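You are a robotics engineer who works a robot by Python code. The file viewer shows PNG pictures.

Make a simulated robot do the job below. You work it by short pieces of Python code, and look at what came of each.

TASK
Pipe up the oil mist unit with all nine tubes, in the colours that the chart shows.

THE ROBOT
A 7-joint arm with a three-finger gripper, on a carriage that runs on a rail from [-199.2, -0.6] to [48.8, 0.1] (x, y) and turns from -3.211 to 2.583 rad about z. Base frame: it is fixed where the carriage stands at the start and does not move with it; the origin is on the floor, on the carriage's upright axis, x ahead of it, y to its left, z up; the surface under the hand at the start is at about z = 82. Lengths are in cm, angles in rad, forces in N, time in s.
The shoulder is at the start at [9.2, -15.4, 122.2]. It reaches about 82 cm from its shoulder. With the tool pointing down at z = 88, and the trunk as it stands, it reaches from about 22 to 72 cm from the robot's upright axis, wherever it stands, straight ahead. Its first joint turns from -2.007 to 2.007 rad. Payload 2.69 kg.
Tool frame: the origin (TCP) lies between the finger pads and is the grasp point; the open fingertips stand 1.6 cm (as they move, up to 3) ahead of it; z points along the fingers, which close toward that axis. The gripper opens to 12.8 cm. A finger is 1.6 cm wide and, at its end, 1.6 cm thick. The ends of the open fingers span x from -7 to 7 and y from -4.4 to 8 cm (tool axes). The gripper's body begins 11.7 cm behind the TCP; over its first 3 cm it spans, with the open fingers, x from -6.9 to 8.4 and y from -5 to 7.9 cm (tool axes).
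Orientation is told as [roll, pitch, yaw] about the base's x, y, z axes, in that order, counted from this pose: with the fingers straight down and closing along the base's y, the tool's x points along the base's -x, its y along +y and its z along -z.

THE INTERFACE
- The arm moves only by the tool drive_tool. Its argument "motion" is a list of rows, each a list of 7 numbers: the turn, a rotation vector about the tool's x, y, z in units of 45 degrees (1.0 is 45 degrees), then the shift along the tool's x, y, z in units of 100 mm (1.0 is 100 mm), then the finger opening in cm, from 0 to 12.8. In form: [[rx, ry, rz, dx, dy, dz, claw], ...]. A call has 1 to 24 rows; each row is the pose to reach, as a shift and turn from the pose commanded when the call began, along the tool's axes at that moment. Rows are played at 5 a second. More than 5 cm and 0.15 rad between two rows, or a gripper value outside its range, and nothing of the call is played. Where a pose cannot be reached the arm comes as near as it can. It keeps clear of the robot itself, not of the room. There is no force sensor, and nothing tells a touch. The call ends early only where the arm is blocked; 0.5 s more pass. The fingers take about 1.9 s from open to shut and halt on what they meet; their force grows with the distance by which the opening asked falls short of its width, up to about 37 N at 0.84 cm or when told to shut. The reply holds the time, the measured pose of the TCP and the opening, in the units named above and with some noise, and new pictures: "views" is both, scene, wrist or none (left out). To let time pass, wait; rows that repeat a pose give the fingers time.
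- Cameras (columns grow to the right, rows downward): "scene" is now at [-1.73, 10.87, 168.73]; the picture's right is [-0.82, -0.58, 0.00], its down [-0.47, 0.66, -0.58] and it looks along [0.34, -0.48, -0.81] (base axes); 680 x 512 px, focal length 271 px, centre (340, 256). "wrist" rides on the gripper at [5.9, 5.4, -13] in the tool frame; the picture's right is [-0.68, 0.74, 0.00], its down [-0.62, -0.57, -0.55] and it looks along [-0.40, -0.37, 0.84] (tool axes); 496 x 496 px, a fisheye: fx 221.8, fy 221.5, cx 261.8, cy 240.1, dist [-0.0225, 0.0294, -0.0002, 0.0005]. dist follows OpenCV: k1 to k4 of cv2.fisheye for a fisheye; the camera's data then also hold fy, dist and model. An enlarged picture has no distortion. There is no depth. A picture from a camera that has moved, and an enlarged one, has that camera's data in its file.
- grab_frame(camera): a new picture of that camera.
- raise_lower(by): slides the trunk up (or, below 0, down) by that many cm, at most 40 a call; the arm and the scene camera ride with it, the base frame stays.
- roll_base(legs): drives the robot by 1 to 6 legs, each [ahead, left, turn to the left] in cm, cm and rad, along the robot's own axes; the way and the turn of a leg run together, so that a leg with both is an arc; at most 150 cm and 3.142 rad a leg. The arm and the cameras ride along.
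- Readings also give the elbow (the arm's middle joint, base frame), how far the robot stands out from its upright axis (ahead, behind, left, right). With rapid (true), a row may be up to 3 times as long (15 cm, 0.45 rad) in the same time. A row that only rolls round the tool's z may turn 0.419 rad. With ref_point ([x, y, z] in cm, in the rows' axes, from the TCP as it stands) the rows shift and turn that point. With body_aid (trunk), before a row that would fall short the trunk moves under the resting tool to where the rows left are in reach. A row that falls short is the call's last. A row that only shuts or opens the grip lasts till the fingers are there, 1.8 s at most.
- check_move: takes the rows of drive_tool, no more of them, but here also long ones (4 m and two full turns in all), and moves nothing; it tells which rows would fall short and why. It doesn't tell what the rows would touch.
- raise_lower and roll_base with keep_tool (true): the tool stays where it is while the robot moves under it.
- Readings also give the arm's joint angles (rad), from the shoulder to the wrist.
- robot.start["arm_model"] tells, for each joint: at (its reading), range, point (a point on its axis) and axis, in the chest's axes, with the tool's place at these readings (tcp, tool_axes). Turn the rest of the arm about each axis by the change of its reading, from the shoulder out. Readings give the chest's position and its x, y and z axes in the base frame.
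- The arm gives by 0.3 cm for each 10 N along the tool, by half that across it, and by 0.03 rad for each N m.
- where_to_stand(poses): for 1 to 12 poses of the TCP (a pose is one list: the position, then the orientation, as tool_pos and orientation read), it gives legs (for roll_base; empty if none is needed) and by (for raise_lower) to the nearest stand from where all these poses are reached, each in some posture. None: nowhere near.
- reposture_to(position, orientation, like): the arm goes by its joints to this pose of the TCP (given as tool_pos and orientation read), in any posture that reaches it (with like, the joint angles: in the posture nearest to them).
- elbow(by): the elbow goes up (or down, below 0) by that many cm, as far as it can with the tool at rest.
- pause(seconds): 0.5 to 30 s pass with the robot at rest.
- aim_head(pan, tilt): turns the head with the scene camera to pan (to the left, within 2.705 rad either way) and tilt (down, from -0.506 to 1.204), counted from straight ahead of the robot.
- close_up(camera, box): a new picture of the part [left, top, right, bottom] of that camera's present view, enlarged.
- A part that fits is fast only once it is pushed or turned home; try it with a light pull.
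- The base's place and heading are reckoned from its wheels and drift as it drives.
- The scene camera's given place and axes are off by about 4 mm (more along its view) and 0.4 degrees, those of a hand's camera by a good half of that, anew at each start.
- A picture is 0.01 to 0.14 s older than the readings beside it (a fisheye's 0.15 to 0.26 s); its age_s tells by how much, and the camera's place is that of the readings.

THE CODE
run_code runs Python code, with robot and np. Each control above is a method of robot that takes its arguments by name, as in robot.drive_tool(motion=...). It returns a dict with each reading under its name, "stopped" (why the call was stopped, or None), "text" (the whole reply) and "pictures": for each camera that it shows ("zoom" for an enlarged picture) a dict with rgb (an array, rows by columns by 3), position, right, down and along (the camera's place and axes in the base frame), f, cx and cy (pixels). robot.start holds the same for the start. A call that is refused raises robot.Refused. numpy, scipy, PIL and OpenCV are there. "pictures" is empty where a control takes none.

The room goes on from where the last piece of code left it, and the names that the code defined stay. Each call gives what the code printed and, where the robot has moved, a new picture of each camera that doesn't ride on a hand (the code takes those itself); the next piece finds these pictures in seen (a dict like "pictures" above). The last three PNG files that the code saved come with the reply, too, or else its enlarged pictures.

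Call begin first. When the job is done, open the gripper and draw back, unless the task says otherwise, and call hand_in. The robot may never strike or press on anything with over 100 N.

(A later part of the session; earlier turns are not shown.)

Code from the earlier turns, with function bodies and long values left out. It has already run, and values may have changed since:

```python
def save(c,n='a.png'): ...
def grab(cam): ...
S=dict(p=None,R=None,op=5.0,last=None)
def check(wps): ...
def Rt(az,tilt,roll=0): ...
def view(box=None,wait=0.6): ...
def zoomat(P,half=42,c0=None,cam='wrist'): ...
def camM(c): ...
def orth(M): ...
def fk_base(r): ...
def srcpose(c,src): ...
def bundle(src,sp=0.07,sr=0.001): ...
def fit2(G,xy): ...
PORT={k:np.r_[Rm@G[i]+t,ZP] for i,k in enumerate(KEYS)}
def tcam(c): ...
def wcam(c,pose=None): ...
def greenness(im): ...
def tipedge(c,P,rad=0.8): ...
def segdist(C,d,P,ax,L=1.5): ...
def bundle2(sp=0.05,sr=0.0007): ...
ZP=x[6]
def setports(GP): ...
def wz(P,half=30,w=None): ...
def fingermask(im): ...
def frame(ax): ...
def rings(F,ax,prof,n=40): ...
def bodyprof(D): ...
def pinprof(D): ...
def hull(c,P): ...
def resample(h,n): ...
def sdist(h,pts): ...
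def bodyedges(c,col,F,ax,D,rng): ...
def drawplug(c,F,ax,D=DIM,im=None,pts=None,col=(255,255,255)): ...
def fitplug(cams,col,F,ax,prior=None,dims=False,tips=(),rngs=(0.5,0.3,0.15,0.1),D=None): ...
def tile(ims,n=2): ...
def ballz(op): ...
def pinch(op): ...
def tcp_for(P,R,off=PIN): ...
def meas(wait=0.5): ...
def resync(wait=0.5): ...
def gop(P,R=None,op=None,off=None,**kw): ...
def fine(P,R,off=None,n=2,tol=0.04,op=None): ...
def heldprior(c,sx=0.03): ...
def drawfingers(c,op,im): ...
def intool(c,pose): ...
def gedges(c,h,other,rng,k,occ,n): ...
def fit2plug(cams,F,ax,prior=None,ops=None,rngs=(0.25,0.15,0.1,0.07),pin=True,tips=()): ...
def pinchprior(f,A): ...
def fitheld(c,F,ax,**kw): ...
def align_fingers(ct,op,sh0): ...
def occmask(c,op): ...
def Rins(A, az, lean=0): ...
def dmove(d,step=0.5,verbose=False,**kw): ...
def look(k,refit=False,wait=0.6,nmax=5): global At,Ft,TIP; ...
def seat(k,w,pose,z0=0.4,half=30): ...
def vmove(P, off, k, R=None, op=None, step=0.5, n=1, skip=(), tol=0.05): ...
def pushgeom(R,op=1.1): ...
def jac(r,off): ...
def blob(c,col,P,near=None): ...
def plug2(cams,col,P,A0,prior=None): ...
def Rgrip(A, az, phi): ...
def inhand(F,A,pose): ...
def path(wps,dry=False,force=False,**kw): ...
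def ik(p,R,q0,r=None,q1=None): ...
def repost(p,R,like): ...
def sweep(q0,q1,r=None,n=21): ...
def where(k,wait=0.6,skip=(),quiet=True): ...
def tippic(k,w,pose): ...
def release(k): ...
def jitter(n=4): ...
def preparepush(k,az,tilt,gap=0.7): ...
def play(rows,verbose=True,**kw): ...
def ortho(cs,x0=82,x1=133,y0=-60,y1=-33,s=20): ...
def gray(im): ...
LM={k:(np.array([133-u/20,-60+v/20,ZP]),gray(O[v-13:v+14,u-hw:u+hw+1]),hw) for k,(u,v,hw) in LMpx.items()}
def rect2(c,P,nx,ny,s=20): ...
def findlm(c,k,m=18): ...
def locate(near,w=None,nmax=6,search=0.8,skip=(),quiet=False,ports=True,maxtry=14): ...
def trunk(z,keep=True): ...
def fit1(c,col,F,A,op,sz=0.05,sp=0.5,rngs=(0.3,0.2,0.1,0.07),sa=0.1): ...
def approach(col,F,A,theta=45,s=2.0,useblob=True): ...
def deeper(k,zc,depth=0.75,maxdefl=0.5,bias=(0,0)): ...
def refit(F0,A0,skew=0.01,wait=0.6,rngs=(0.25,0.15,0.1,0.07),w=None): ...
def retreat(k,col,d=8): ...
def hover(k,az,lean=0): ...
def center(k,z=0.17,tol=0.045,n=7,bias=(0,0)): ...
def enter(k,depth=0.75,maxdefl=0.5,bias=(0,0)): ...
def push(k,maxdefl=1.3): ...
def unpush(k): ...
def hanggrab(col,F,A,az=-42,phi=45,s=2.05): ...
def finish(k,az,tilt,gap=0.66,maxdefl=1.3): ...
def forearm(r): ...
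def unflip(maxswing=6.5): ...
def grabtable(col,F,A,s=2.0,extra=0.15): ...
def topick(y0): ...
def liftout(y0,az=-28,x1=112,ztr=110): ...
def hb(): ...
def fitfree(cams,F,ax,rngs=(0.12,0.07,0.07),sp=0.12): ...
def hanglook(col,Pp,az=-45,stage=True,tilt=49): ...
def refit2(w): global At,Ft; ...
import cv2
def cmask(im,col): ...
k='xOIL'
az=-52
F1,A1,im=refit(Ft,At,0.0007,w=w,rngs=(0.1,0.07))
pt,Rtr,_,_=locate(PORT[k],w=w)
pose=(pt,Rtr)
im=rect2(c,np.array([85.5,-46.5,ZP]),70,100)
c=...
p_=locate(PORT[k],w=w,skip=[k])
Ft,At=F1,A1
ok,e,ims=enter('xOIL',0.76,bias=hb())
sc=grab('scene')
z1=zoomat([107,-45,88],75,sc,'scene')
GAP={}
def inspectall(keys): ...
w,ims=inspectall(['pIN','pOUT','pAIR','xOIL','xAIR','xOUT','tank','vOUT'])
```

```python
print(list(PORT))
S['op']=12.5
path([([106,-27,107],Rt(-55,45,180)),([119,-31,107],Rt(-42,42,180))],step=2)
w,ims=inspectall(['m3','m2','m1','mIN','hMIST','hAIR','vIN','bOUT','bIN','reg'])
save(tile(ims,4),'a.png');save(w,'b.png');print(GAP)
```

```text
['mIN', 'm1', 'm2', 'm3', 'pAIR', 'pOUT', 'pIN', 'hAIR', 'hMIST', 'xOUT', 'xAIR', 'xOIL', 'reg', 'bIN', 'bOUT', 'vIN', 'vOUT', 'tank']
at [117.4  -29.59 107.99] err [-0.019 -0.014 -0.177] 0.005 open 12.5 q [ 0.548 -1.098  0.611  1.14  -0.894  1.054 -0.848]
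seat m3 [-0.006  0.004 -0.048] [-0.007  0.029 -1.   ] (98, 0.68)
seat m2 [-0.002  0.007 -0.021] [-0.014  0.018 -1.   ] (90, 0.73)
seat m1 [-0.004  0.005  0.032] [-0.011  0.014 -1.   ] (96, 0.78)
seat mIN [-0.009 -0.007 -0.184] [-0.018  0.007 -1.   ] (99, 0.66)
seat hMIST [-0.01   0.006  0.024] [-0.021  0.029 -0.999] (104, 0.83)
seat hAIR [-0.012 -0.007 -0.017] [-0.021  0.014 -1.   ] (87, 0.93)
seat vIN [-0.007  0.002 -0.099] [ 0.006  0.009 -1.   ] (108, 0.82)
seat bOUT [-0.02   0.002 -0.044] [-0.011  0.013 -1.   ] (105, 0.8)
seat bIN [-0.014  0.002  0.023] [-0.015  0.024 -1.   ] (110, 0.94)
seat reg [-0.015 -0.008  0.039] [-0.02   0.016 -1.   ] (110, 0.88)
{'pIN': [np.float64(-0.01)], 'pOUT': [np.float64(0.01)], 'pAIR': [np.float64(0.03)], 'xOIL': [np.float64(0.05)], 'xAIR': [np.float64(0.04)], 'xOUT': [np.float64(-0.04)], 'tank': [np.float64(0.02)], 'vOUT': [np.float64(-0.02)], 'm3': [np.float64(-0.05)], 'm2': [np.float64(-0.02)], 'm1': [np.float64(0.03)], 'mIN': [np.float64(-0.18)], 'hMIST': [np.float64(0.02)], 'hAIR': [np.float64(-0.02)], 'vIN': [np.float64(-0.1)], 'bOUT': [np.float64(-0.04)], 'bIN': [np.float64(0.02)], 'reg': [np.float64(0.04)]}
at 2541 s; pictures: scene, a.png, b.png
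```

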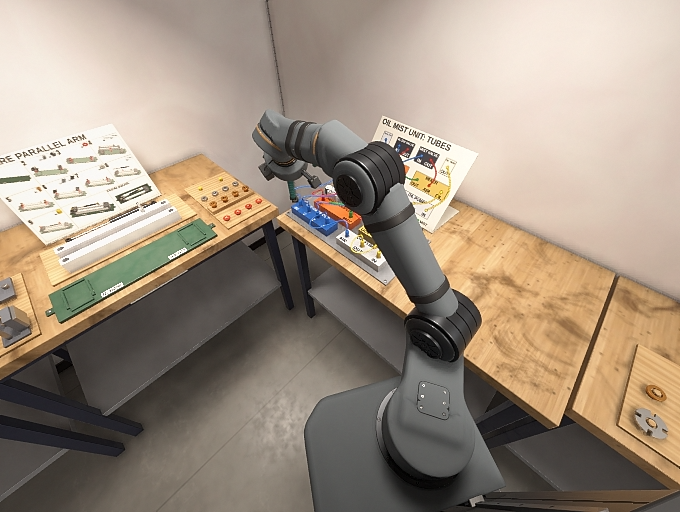

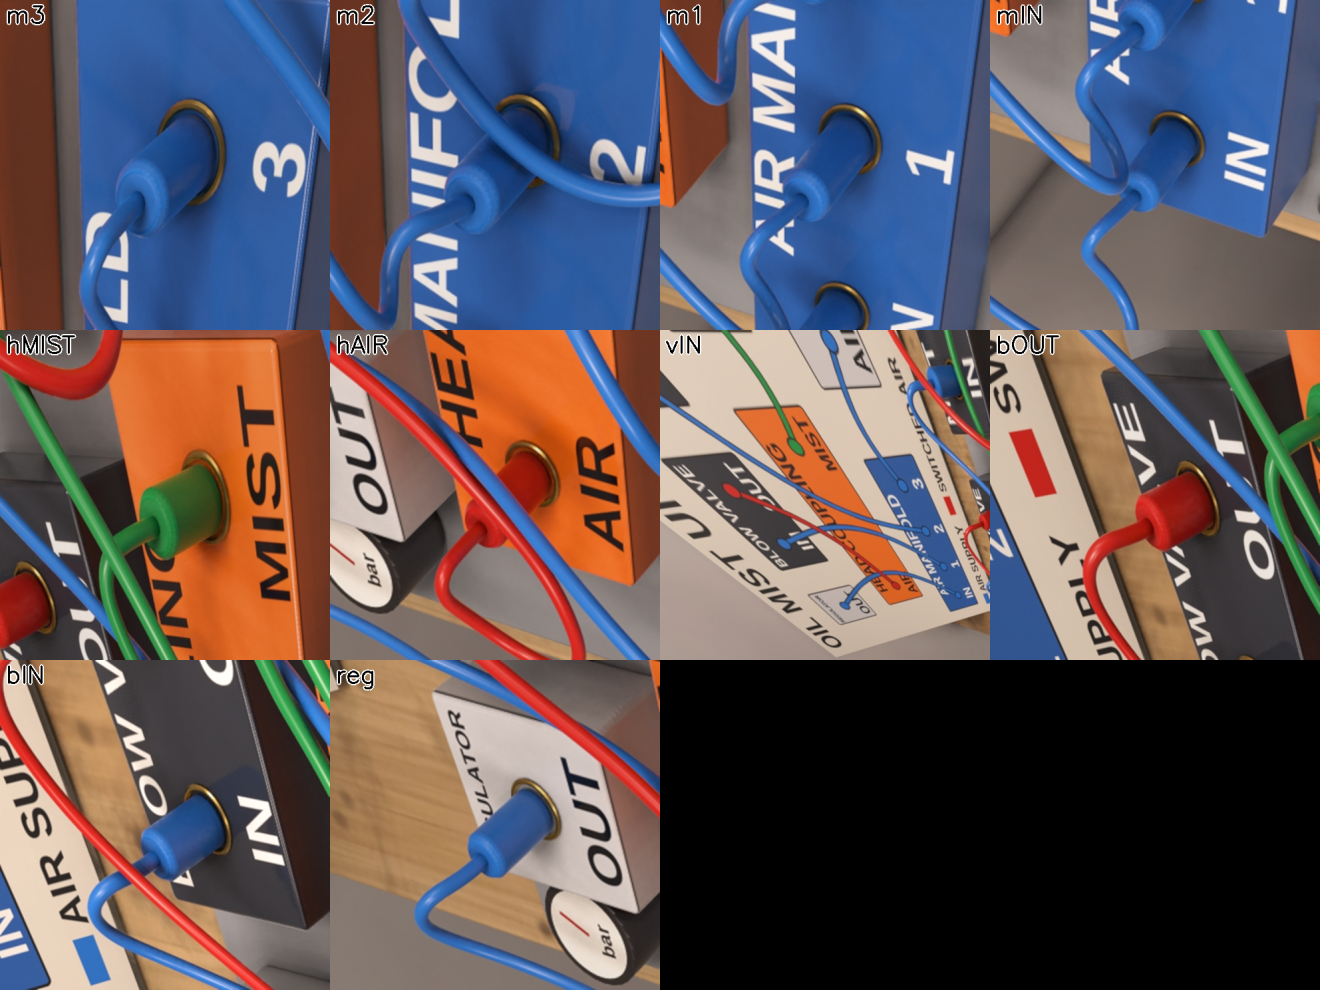

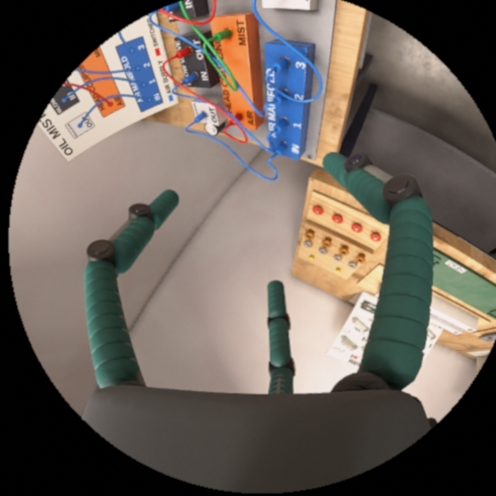

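```python
path([([106,-30,106],Rt(-55,45,180))],step=2,verbose=False)
w,ims=inspectall(['vIN','mIN','m1','hAIR'])
save(tile(ims,4),'a.png')
S['op']=12.8
path([([92,-30,110],Rt(-50,25,180))],step=3,verbose=False)
trunk(122)
path([([80,-36,114],Rt(90,0,0)),([66,-44,114],Rt(10,0,0))],step=3)
S['last']=robot.pause(seconds=3)
sc=grab('scene');z1=zoomat([107,-46,88],62,sc,'scene');save(z1,'b.png')
z2=zoomat([94,-46,89],32,sc,'scene');save(z2,'c.png');print(S['last']['text'])
```

```text
seat vIN [-0.009  0.001  0.006] [-0.012  0.01  -1.   ] (106, 0.85)
seat mIN [-0.005 -0.006 -0.014] [-0.009  0.013 -1.   ] (111, 0.85)
seat m1 [ 0.005  0.008 -0.14 ] [ 0.002  0.021 -1.   ] (109, 0.72)
seat hAIR [-0.009 -0.015 -0.103] [ 0.002 -0.006 -1.   ] (105, 0.88)
at [ 66.83 -43.96 116.4 ] err [ 0.042 -0.099  0.109] 0.005 open 12.76 q [ 1.325 -0.913  0.182  1.759 -0.41   1.424  0.033]
t: 2556.3
tool_pos: [66.85, -43.95, 116.4]
orientation: [-0.005, 0.0, -1.399]
opening: 12.76
joint angles: [1.325, -0.915, 0.182, 1.759, -0.41, 1.424, 0.033]
elbow: [54.02, -25.44, 149.45]
trunk travel left (down, up): [-83.7, 15.3]
robot x, y, heading: [48.3, 0.01, -0.551]
stands out: [46.1, 235.0, 22.9, 151.1]
chest position: [48.26, 0.08, 121.83]
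chest axes: [[0.853, -0.5219, 0.0], [0.5219, 0.853, 0.0], [0.0, 0.0, 1.0]]
head pan, tilt: [-0.251, 0.85]
at 2556 s; pictures: scene, a.png, b.png, c.png
```

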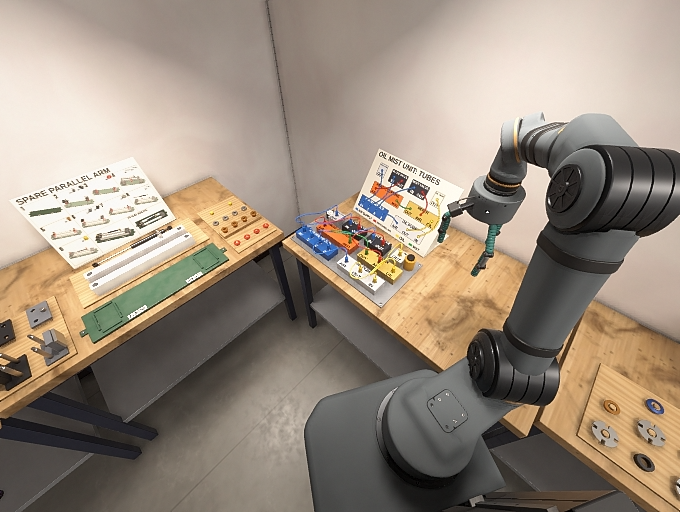

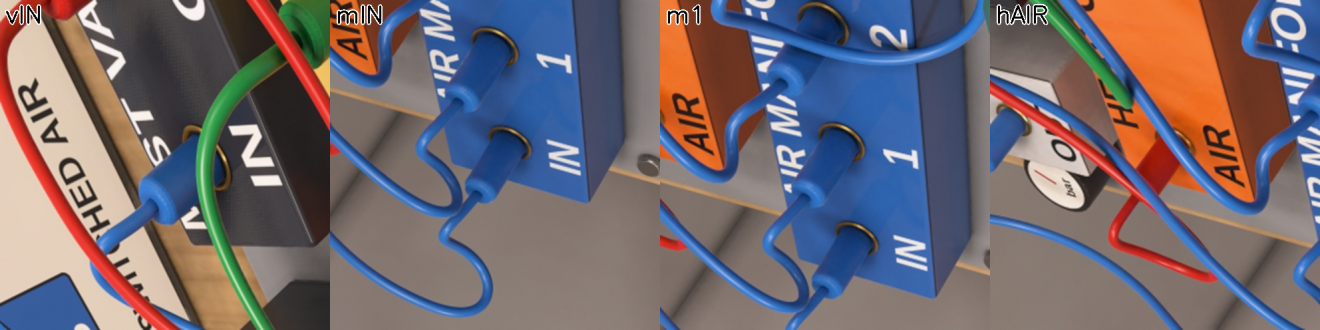

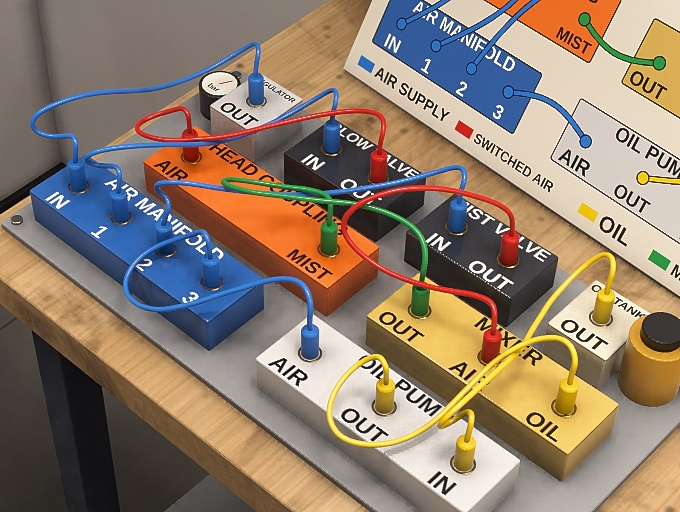

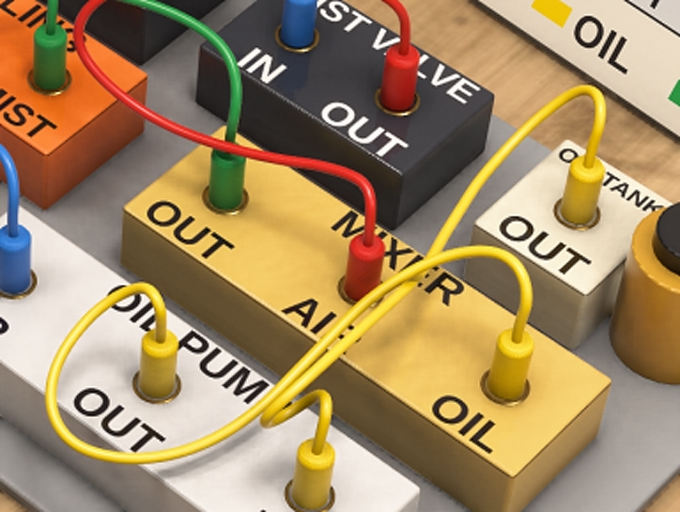

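Request:
hand_in()

```text
Handed in.
```

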